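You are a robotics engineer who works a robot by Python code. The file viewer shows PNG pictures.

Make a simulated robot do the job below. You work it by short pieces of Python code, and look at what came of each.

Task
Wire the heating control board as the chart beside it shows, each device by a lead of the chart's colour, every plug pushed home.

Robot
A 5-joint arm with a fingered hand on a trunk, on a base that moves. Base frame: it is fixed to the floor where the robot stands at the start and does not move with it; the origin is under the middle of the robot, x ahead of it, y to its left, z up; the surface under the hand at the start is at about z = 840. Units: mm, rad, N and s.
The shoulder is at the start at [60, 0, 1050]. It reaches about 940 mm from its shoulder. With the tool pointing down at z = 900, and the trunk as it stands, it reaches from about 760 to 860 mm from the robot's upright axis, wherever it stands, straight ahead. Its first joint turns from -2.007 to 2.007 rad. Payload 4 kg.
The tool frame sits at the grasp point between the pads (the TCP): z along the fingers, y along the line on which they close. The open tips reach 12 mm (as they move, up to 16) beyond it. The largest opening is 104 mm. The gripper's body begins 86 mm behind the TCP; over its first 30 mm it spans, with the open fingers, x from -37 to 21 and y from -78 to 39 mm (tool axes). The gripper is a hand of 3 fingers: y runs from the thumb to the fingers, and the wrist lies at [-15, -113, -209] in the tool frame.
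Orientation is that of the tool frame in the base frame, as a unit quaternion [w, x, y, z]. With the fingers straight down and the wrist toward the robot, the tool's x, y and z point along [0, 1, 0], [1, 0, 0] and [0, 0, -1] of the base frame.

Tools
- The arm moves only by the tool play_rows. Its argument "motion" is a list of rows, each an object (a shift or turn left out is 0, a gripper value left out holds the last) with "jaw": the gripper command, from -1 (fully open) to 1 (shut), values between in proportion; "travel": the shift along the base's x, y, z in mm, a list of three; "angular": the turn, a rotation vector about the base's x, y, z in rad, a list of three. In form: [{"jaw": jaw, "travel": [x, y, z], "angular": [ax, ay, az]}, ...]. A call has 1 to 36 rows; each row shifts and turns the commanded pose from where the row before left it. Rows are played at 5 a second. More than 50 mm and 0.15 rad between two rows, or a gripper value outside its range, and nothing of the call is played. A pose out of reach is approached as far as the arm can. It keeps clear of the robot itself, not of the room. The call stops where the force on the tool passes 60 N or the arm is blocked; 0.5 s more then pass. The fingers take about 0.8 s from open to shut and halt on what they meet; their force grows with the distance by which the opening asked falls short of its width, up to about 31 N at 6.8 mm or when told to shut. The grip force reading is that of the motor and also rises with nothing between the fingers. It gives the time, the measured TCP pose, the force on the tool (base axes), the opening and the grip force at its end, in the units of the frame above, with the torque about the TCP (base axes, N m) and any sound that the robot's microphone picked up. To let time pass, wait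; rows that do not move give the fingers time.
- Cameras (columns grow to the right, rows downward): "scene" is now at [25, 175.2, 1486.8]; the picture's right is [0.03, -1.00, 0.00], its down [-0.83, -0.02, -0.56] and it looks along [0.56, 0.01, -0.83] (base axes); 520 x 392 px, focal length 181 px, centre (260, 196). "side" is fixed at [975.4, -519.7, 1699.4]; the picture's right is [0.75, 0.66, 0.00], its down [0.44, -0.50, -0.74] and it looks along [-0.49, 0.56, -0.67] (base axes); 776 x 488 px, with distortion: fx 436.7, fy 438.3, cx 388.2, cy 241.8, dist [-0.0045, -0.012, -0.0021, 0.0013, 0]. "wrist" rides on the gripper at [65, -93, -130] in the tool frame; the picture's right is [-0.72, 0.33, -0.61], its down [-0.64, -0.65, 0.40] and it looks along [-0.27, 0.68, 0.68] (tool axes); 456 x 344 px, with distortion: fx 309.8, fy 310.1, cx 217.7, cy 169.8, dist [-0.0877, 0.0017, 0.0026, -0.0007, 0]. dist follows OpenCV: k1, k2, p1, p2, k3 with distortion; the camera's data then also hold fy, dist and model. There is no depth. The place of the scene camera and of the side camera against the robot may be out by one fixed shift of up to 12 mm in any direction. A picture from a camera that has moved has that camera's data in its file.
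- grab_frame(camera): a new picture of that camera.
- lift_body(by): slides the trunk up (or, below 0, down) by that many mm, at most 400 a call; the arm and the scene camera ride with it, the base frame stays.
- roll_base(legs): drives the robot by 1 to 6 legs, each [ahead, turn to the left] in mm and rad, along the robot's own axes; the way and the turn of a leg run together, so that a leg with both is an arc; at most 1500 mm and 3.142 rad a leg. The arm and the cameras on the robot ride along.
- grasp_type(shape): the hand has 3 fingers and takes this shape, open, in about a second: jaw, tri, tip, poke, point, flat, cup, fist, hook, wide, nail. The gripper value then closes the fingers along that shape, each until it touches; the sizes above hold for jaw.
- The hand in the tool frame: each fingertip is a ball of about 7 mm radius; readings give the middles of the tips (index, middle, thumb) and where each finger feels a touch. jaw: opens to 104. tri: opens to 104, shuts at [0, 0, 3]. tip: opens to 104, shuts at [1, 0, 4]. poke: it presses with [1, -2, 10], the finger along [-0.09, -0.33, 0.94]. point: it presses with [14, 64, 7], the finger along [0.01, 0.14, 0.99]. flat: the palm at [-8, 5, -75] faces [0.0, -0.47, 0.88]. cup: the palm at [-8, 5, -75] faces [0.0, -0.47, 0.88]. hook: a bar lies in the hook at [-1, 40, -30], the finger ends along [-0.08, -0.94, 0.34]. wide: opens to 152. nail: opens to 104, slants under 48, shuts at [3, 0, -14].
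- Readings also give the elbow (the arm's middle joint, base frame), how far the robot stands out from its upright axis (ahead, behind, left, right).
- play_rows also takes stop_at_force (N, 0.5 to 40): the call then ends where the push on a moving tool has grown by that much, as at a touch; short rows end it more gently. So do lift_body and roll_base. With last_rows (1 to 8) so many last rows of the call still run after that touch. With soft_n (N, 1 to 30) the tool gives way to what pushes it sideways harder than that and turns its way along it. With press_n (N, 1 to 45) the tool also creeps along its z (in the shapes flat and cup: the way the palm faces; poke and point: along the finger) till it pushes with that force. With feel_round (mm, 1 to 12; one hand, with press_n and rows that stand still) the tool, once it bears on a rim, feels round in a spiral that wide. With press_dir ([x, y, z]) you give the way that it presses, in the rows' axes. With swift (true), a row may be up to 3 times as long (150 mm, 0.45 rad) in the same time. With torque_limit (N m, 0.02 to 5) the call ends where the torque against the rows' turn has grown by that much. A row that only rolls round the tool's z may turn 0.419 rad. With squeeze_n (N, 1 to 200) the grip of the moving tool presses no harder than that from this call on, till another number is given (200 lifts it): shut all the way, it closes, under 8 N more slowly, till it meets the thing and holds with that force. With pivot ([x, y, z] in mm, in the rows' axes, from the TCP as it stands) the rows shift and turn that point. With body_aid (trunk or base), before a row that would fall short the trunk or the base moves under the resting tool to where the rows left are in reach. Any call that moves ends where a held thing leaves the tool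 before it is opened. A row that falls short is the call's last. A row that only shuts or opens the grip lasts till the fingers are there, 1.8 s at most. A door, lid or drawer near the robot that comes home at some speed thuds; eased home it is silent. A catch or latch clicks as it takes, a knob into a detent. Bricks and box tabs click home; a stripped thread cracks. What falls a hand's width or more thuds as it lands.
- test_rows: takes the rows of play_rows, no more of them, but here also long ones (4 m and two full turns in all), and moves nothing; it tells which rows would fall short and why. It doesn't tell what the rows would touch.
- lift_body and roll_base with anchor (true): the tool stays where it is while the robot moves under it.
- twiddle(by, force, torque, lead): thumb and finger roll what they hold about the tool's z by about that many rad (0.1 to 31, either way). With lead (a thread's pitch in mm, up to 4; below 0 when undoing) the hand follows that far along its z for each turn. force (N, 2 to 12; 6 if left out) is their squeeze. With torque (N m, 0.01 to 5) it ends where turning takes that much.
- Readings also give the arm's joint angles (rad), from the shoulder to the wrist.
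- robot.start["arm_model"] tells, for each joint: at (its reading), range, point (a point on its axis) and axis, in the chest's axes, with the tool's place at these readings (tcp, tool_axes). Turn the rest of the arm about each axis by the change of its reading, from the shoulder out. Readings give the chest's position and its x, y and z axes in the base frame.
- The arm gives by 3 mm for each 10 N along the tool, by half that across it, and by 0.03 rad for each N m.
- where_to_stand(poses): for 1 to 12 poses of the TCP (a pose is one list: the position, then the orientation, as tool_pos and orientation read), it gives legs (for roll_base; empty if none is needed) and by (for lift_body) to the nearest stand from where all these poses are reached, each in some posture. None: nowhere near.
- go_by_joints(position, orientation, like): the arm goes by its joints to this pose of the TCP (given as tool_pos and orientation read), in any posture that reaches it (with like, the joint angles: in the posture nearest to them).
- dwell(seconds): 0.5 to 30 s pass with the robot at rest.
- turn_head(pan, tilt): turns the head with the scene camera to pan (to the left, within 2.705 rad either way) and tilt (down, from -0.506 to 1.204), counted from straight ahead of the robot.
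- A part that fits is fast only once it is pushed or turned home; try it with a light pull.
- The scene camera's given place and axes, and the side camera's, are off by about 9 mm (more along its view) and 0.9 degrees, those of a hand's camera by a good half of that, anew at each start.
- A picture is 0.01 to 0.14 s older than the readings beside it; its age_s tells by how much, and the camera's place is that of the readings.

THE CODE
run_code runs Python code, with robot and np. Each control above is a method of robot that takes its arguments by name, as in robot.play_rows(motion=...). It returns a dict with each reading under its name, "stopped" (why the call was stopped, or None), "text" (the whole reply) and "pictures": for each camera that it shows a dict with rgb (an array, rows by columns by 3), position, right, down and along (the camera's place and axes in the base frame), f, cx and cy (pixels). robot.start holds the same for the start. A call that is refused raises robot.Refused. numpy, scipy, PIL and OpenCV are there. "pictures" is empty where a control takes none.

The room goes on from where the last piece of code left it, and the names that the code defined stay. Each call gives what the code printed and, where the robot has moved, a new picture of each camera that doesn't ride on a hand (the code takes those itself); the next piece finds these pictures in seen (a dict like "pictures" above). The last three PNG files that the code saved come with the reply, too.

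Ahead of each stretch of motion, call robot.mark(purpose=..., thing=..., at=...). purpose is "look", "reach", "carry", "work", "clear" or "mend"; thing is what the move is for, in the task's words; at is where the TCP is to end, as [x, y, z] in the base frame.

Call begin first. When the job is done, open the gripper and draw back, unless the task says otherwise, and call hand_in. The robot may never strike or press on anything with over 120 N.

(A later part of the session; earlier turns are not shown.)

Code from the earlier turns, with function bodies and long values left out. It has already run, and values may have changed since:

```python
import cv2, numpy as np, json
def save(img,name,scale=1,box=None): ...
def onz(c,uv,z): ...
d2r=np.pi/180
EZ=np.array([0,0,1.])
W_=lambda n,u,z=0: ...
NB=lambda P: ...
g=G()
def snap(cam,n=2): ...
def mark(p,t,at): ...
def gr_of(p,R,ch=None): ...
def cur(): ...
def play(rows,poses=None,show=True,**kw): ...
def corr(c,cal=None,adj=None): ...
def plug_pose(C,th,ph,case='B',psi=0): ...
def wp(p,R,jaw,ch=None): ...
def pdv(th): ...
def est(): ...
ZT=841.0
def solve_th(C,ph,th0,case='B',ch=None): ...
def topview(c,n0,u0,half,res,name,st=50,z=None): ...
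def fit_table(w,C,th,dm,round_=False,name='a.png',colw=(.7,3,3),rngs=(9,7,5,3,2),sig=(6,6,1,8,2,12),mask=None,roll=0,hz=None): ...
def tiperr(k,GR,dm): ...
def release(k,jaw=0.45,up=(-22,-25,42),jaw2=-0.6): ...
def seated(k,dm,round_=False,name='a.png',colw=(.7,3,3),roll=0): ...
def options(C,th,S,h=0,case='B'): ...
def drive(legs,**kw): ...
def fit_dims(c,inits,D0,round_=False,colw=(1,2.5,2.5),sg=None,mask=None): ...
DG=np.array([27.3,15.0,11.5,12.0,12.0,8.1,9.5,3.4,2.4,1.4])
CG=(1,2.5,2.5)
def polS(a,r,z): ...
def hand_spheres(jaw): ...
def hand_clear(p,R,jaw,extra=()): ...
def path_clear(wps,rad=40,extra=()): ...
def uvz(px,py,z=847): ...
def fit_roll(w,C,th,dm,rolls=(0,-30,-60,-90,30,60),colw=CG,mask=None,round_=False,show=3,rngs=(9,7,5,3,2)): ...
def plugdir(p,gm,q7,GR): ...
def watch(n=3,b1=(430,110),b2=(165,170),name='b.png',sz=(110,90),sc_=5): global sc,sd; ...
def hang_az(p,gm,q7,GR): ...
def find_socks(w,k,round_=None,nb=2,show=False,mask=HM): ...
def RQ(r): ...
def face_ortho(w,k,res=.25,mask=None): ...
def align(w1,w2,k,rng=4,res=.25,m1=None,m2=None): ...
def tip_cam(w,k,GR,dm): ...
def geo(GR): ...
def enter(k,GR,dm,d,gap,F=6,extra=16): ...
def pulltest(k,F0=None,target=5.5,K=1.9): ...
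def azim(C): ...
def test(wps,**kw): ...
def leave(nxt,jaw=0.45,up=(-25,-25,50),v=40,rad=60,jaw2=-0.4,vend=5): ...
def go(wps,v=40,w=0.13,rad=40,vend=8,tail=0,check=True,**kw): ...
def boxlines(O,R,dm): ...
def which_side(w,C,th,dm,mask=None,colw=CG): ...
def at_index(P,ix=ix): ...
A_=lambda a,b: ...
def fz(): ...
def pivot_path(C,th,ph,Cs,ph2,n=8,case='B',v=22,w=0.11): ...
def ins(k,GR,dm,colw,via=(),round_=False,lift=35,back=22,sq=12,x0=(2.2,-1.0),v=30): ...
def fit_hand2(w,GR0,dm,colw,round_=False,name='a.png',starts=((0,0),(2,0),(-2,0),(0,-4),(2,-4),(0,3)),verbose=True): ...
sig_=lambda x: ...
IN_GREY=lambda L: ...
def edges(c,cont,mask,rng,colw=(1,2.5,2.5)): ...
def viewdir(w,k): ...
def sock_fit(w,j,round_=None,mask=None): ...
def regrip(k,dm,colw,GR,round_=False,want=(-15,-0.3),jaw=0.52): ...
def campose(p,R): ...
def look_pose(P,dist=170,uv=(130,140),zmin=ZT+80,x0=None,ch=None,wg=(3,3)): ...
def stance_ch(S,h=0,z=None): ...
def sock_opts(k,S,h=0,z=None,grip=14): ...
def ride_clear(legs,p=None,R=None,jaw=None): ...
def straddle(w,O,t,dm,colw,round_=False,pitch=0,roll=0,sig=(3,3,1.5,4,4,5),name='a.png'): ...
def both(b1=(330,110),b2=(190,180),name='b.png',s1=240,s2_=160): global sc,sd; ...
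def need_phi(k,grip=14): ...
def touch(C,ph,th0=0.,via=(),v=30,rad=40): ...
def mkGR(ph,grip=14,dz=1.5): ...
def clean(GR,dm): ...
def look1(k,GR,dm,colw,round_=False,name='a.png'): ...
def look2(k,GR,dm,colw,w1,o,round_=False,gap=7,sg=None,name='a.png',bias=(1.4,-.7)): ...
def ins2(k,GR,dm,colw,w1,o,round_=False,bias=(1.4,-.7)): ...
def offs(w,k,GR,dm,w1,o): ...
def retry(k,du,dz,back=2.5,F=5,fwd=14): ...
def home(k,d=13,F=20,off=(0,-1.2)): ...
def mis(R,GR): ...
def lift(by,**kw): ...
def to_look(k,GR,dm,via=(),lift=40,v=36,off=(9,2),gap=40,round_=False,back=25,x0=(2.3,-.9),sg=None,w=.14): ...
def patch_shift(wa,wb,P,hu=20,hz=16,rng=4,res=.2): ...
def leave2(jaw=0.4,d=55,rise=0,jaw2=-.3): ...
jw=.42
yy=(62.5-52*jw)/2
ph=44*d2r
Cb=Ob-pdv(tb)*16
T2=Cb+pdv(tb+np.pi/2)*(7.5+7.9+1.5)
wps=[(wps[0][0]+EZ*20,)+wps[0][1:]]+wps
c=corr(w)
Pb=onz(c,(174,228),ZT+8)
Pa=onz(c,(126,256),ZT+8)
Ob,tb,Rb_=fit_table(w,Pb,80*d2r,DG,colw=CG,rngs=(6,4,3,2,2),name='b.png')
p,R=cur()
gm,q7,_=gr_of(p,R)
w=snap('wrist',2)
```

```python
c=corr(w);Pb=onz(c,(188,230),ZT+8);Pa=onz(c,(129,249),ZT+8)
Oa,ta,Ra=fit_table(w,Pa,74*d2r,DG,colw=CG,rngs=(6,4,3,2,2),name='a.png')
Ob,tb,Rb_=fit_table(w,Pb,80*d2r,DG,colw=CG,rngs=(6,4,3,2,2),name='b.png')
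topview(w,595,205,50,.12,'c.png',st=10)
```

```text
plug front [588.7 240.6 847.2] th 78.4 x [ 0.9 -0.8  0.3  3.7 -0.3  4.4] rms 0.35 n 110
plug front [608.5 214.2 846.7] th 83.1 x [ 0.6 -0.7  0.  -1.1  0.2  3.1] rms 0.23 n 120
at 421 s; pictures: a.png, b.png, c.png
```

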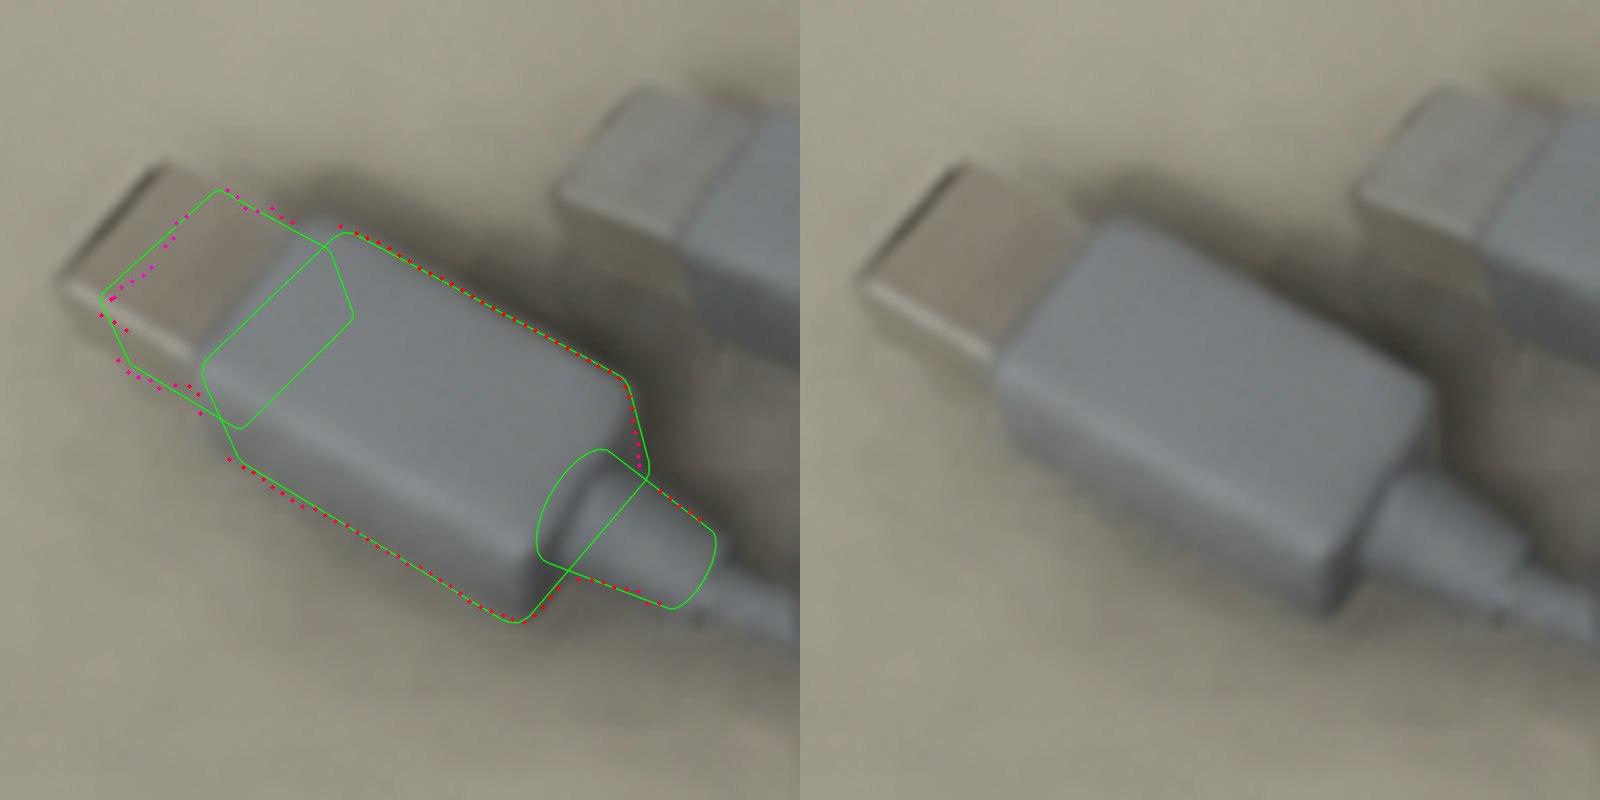

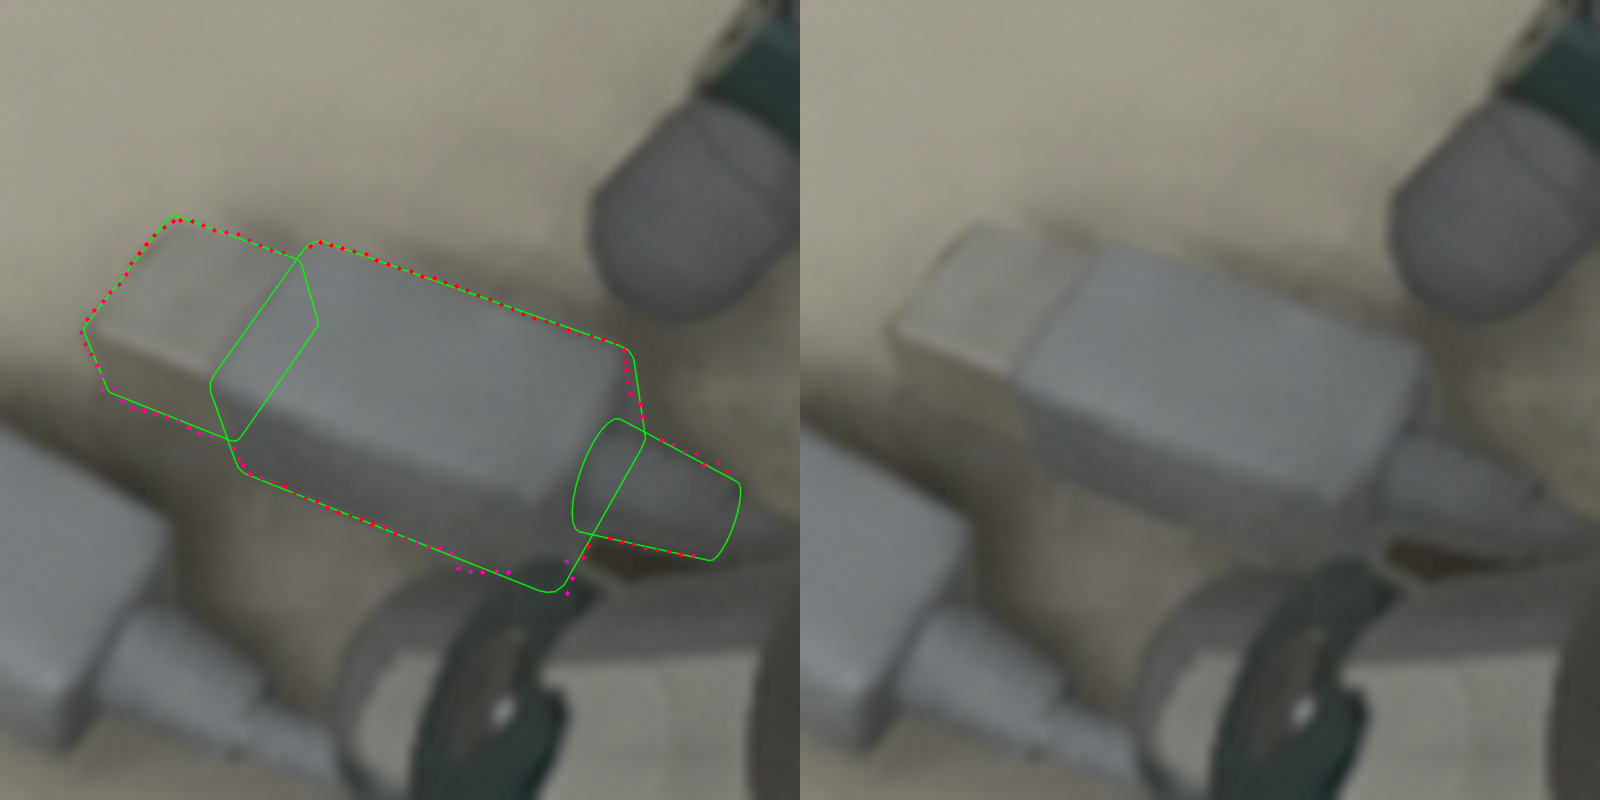

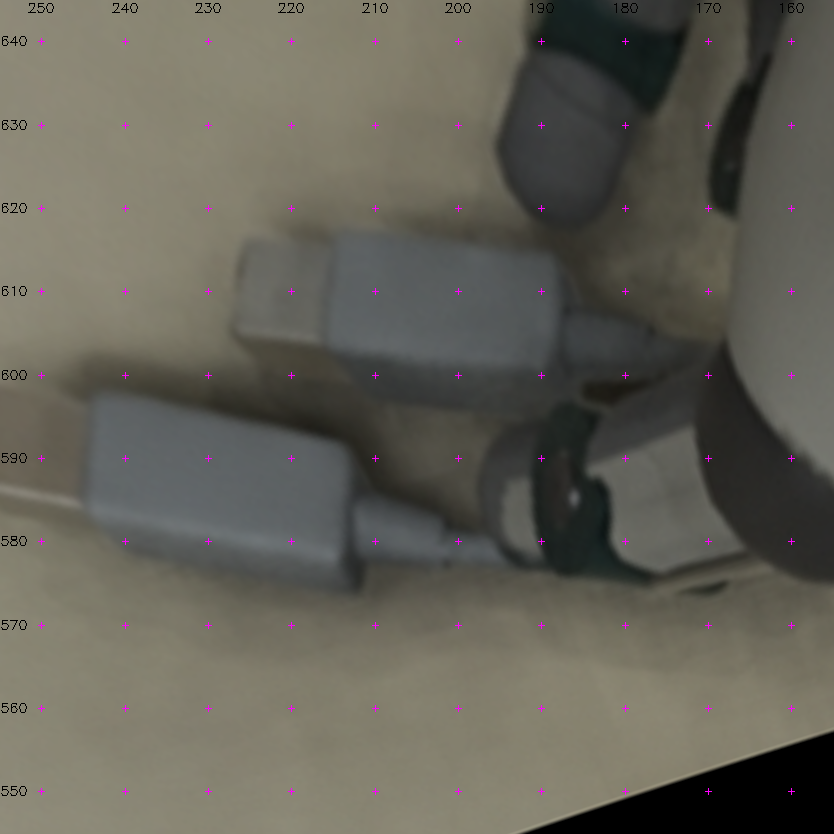

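```python
p,R=cur();gm,q7,_=gr_of(p,R);g.cmd=None
mark('mend','grey lead',p+W_(2,11,0))
go([(p+W_(0,0,7),gm,q7,.6),(p+W_(2,11,7),gm,q7,.6),(p+W_(2,11,-1.2),gm,q7,.6)],v=8,rad=3,vend=2)
play([{'jaw':1}],squeeze_n=12)
w=snap('wrist',2);save(w['rgb'],'b.png',2)
GR=fit_hand2(w,mkGR(np.pi-44*d2r,17,-2.5),DG,CG,starts=((0,0),(3,0),(-3,0),(-6,0)))
```

```text
t 422.4 stop: None | tcp nuz [608.5 194.7 851. ] F nuz [0.1 1.3 2.7] w 21.3 gf 0.0 | base [ 220.7 -165.2 1211.3] -6.6 q [-0.876  1.051  2.225 -1.089  1.019]
   >> touch: [[-5.7, 19.3, 11.3], -, [-4.8, -22.8, 12.7]] | joints allow a turn about the tool's z of: [0.0, 0.0]
   err nuz [-0.7  1.  -0.6] rot [-0.11  0.    0.18]
t 423.1 stop: None | tcp nuz [608.7 194.1 851.4] F nuz [0.1 0.1 4.5] w 4.0 gf 8.8 | base [ 220.8 -165.2 1211.4] -6.6 q [-0.876  1.051  2.227 -1.091  1.019]
   >> mean force: [0.32, -0.06, 4.17] | touch: [[0.1, 8.8, 5.8], -, [-1.6, -11.5, 7.8]] | joints allow a turn about the tool's z of: [0.0, 0.0]
pinch in plug [-18.8   0.3  -3.2] phi 137.9 yaw 1.4 roll -2.6 rms 0.20 n 49 scores [np.float64(0.56), np.float64(0.56), np.float64(0.45), np.float64(0.36)] tips [[21.2, -0.5, 26.5], [21.2, -0.4, 26.7], [19.2, -0.8, 23.5]]
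at 423 s; pictures: scene, side, b.png, a.png
```

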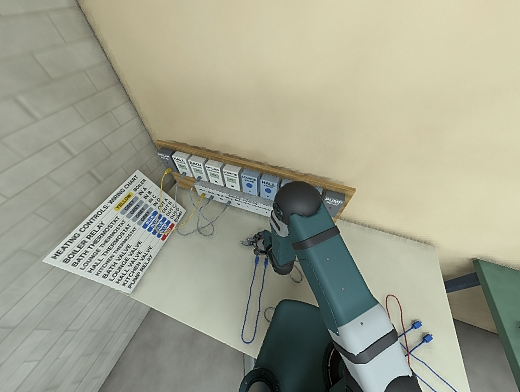

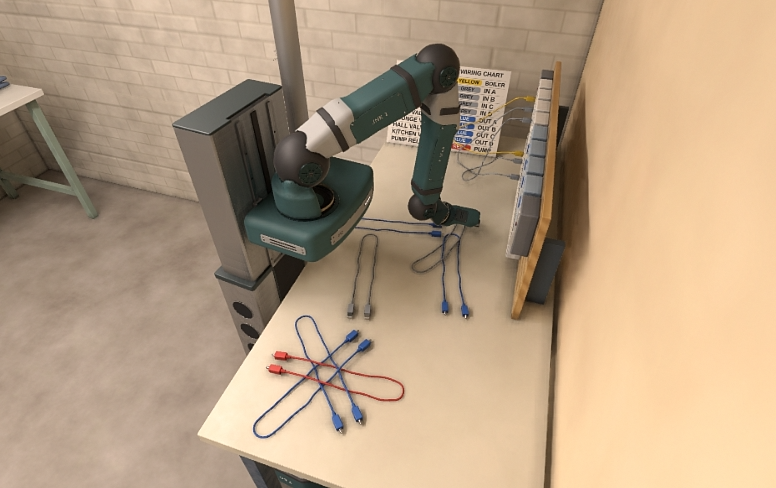

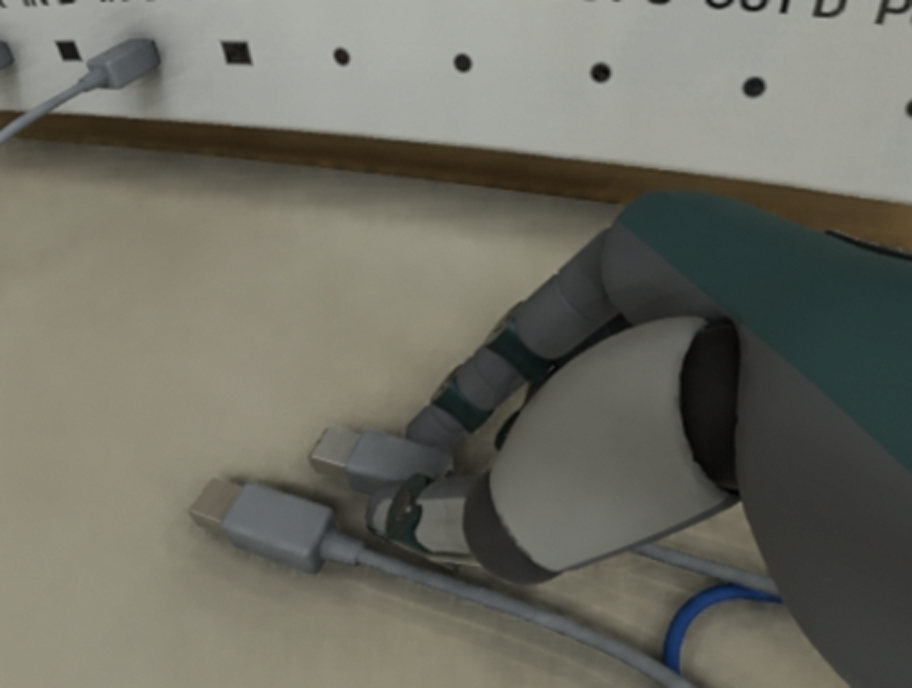

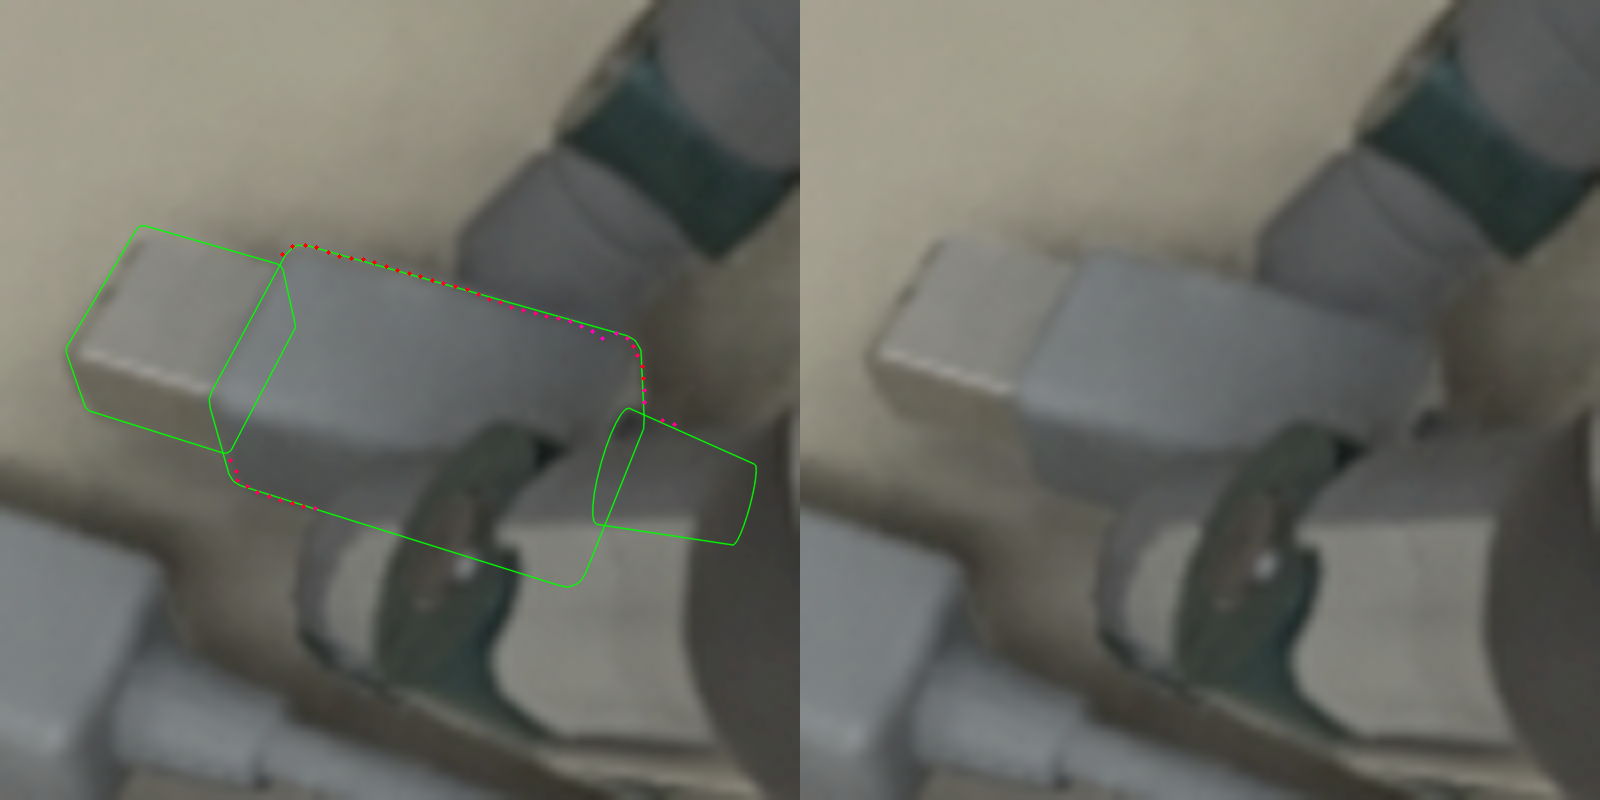

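```python
p,R=cur();gm,q7,_=gr_of(p,R);g.cmd=None
mark('carry','grey lead',W_(590,215,850))
go([(p+EZ*14,gm,q7,1)],v=10,vend=10,show=False)
play([{'jaw':1}],squeeze_n=11)
p,R=est()
wps=[(p+EZ*40,gm+.05,q7,1),(W_(590,100,1090),2.7,.8,1),(W_(590,50,1400),2.85,.45,1)]
print(path_clear(wps,[25,100]),[plugdir(*x[:3],GR) for x in wps],[round(hang_az(*x[:3],GR)) for x in wps])
go(wps,v=42,rad=[25,100],vend=12)
w=snap('wrist',1);both(b1=(300,20),s1=330,b2=(170,130),s2_=200);GR=fit_hand2(w,GR,DG,CG,starts=((0,0),(0,10)))
```

```text
t 424.4 stop: None | tcp nuz [608.6 194.4 864.4] F nuz [ 0.6 -0.1 -0.7] w 10.6 gf 4.8 | base [ 220.7 -166.  1213.6] -6.6 q [-0.876  1.009  2.251 -1.072  1.019]
   >> mean force: [0.0, 0.15, -0.07] | touch: [[0.4, 7.2, 4.3], -, [0.2, -7.9, 2.8]] | joints allow a turn about the tool's z of: [0.0, 0.0]
(81.5, 'dev', array([ -8.,  16., -88.])) [(89, 0, 0), (96, -23, -15), (112, -32, -19)] [-91, -68, -45]
t 428.6 stop: None | tcp nuz [ 589.4   48.5 1398.7] F nuz [-0.4 -0.2 -0.4] w 11.5 gf 5.1 | base [ 220.8 -166.  1213.6] -6.6 q [-0.66  -0.143  1.6    1.396  0.443]
   >> touch: [[0.6, 7.8, 4.1], -, [0.4, -6.8, 2.3]] | joints allow a turn about the tool's z of: [0.0, 0.0]
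   err nuz [-0.6 -1.5 -1.3] rot [-0.16  0.07  0.29]
pinch in plug [-18.8  -0.   -2.8] phi 149.7 yaw 0.8 roll 0.3 rms 0.19 n 53 scores [np.float64(0.26), np.float64(0.24)] tips [[25.7, 0.1, 21.3], [24.6, 1.0, 23.2]]
at 430 s; pictures: scene, side, b.png, a.png
```

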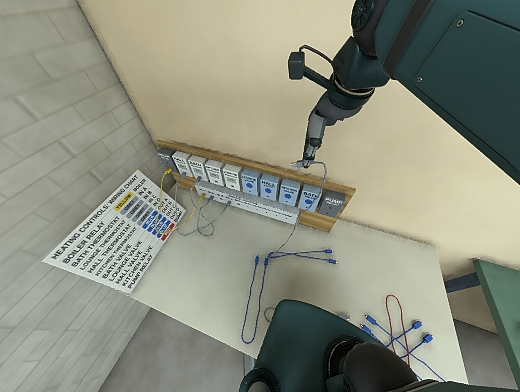

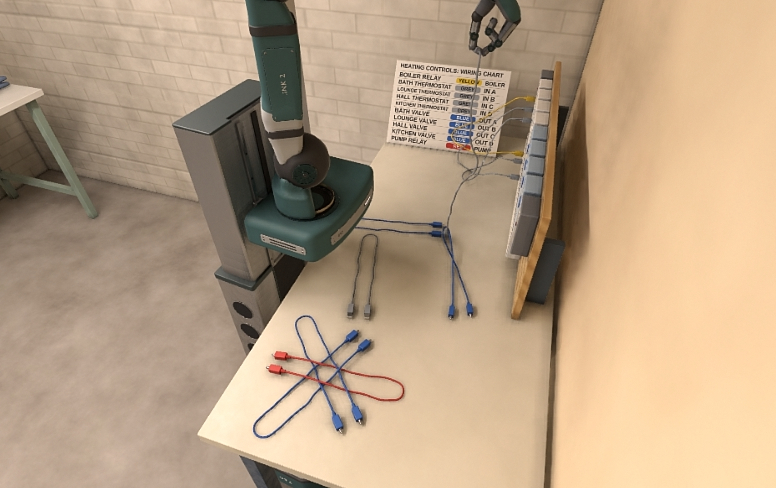

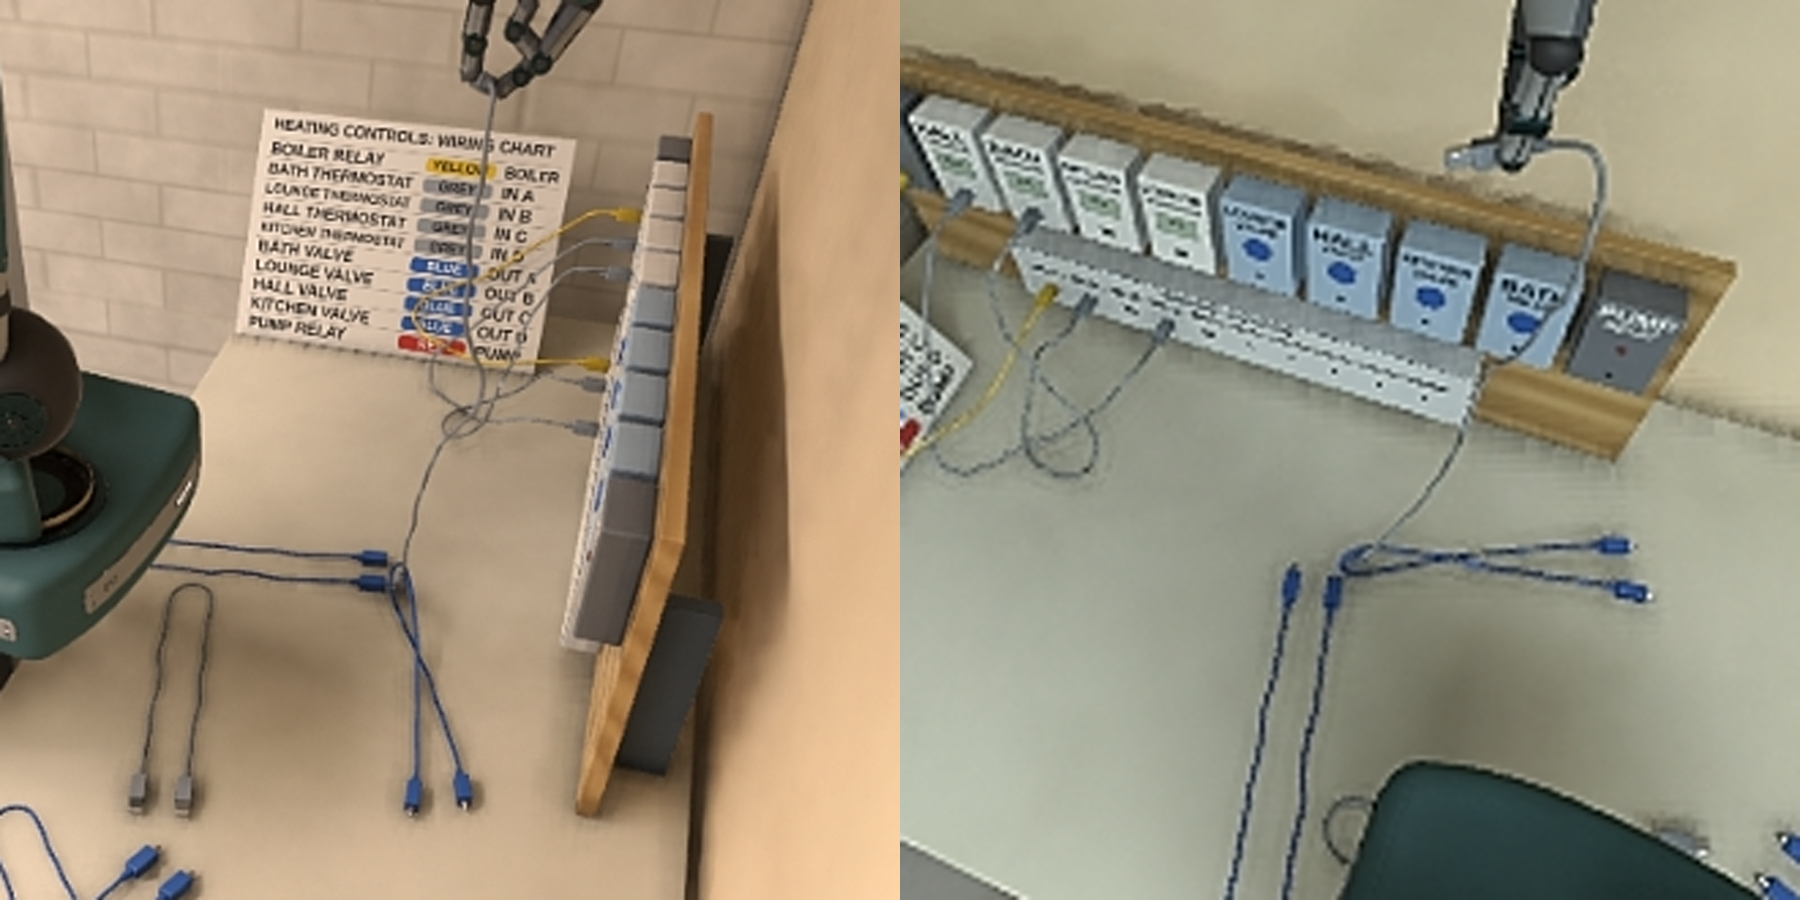

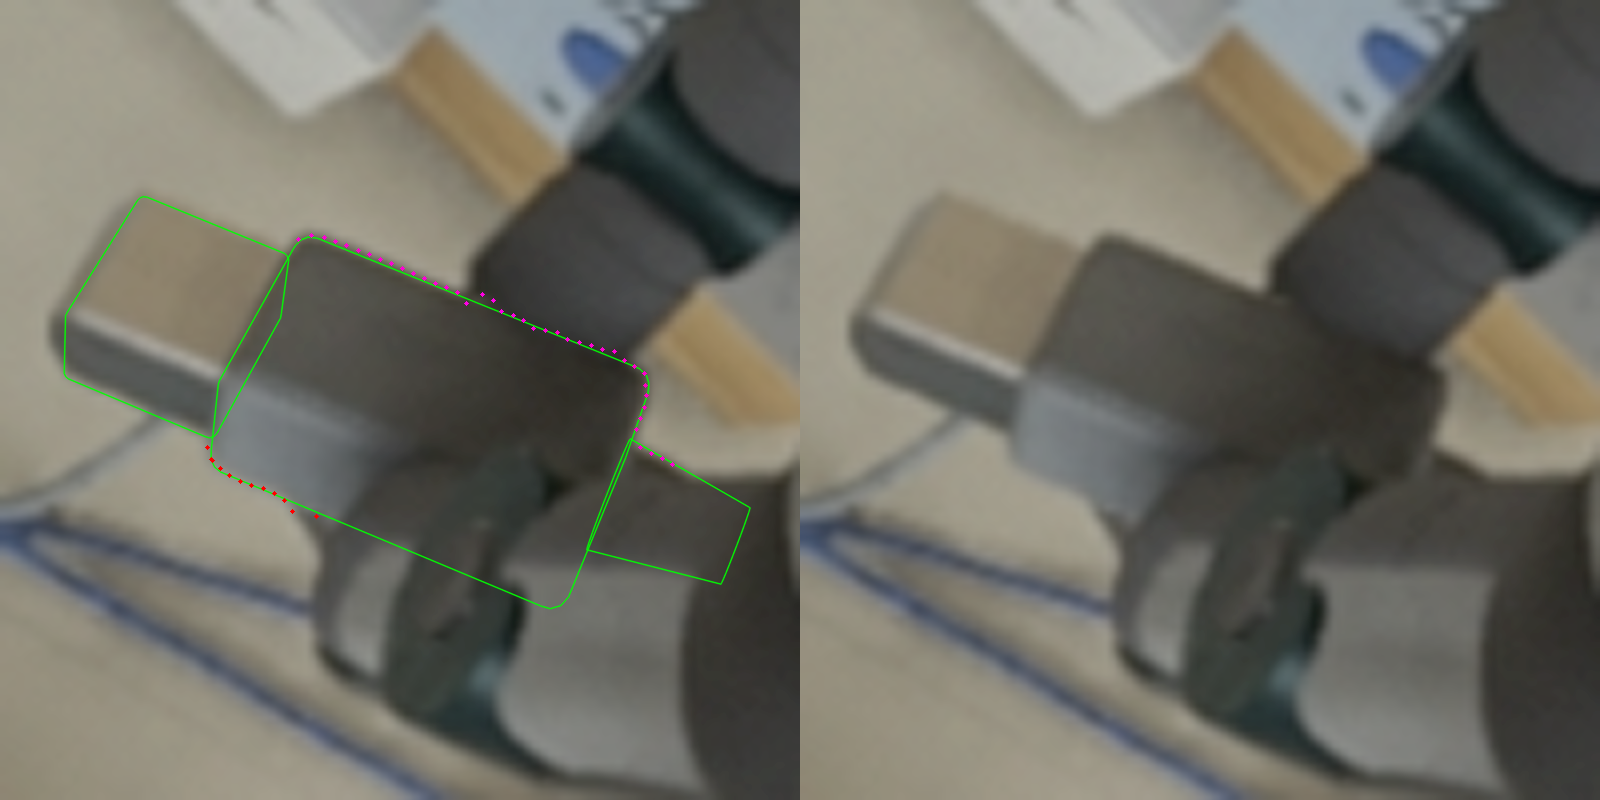

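```python
play([{'jaw':1}],squeeze_n=15)
p,R=est();gm,q7,_=gr_of(p,R)
go([(W_(592,25,1520),2.7,.3,1)],v=26,vend=10)
w=snap('wrist',1);both(b1=(360,110),s1=230,b2=(220,170),s2_=140);GR=fit_hand2(w,GR,DG,CG,starts=((0,0),(0,10)))
```

```text
t 431.3 stop: None | tcp nuz [ 589.4   48.5 1398.7] F nuz [ 0.6 -0.4  0.4] w 9.1 gf 6.2 | base [ 220.8 -166.1 1213.6] -6.6 q [-0.66  -0.143  1.6    1.396  0.443]
   >> mean force: [0.46, 0.09, -0.33] | touch: [[0.5, 6.6, 3.7], -, [0.0, -5.9, 3.2]] | joints allow a turn about the tool's z of: [0.0, 0.0]
t 433.2 stop: None | tcp nuz [ 592.3   26.4 1519.8] F nuz [ 0.7  0.6 -0.2] w 8.5 gf 6.4 | base [ 220.7 -166.2 1213.6] -6.6 q [-0.609 -0.129  1.237  1.587  0.3  ]
   >> touch: [[0.4, 7.0, 3.8], -, [0.1, -8.0, 2.9]] | joints allow a turn about the tool's z of: [0.0, 0.0]
   err nuz [ 0.3  1.4 -0.2] rot [ 0.07 -0.19 -0.23]
pinch in plug [-18.8  -0.   -3. ] phi 165.5 yaw 2.2 roll 0.7 rms 0.17 n 48 scores [np.float64(0.39), np.float64(0.17)] tips [[29.6, 0.4, 14.0], [25.6, -1.2, 22.2]]
at 434 s; pictures: scene, side, b.png, a.png
```

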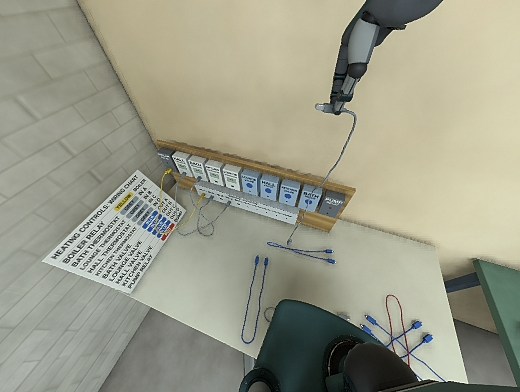

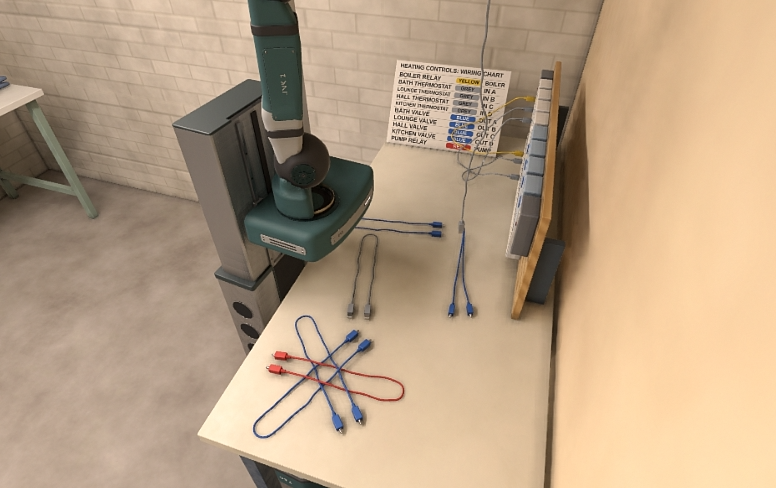

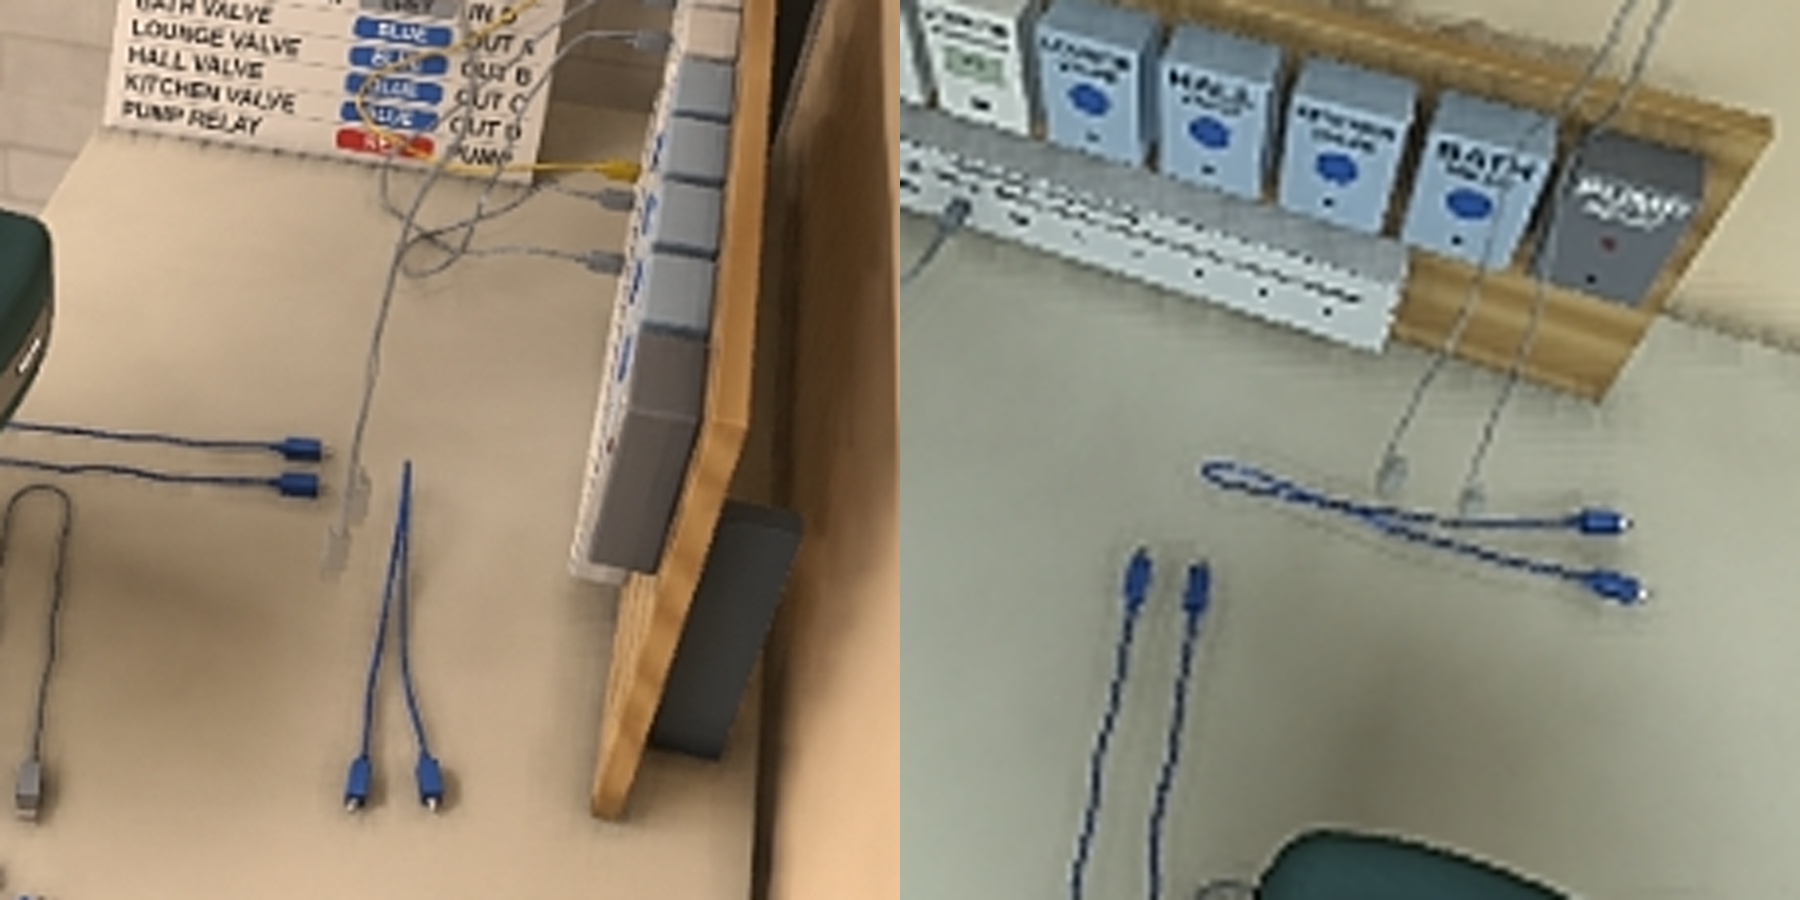

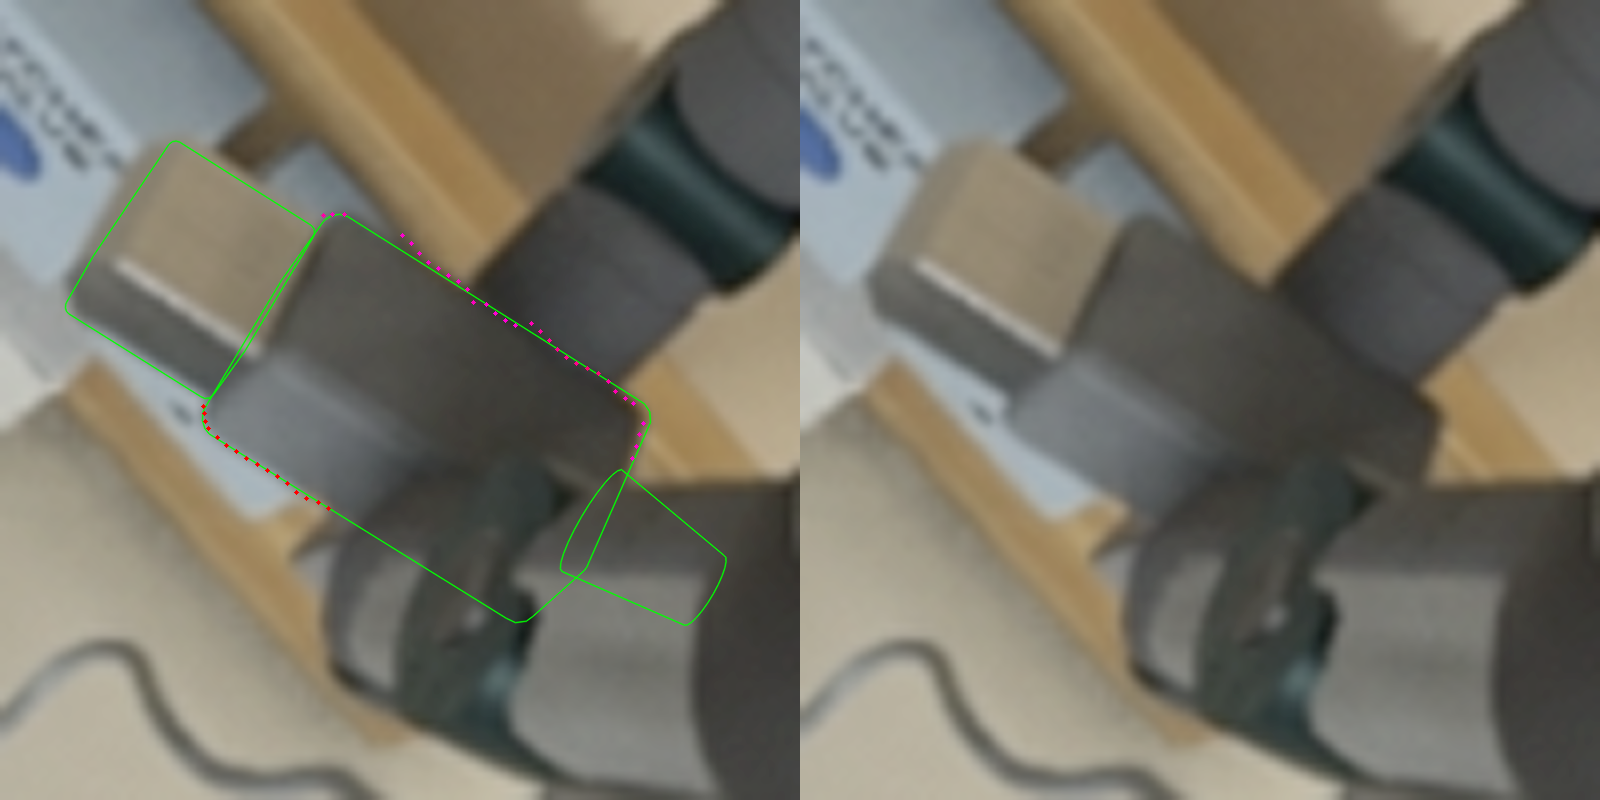

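```python
play([{'jaw':1}],squeeze_n=21,show=False)
wps=[(W_(600,280,1500),2.6,-.35,1),(W_(598,285,1425),2.6,-.35,1),(W_(520,302,1378),2.6,-.2,1),(W_(430,322,1285),2.6,0,1),(W_(355,338,1160),2.65,0,1)]
print([round(hang_az(*x[:3],GR)) for x in wps])
go(wps[:1],v=30,vend=4,tail=3)
go(wps[1:],v=22,rad=[25,60,60],vend=8)
w=snap('wrist',1);both(b1=(340,90),s1=200,b2=(160,160),s2_=140);GR=fit_hand2(w,GR,DG,CG,starts=((0,0),(0,10),(0,20),(0,30)))
```

```text
[-11, -10, -12, -13, -1]
t 442.3 stop: None | tcp nuz [ 599.9  280.3 1497.9] F nuz [ 0.5  1.5 -0.6] w 11.8 gf 9.3 | base [ 220.7 -165.9 1213.6] -6.6 q [-1.066  0.456  0.562  1.585 -0.354]
   >> mean force: [-0.11, -0.05, 0.05] | touch: [[1.1, 7.3, 4.1], -, [1.9, -8.3, 2.3]] | joints allow a turn about the tool's z of: [0.0, 0.0]
   err nuz [-0.1  0.3 -2.1] rot [-0.1  -0.08  0.17]
t 447.2 stop: None | tcp nuz [ 356.9  338.3 1160.7] F nuz [-0.9  0.1 -0.8] w 10.8 gf 8.9 | base [ 220.7 -166.1 1213.6] -6.6 q [-1.506  0.223  1.888  0.536 -0.003]
   >> touch: [[1.0, 6.7, 4.1], -, [1.0, -7.4, 3.1]] | joints allow a turn about the tool's z of: [0.0, 0.0]
   err nuz [1.9 0.3 0.7] rot [ 0.   -0.18 -0.03]
pinch in plug [-19.6   0.2  -2.6] phi -161.2 yaw 0.3 roll -2.4 rms 0.23 n 50 scores [np.float64(0.66), np.float64(0.65), np.float64(0.63), np.float64(0.15)] tips [[31.2, -0.5, -4.2], [31.3, -0.2, -3.8], [31.3, 0.2, -3.2]]
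at 447 s; pictures: scene, side, b.png, a.png
```

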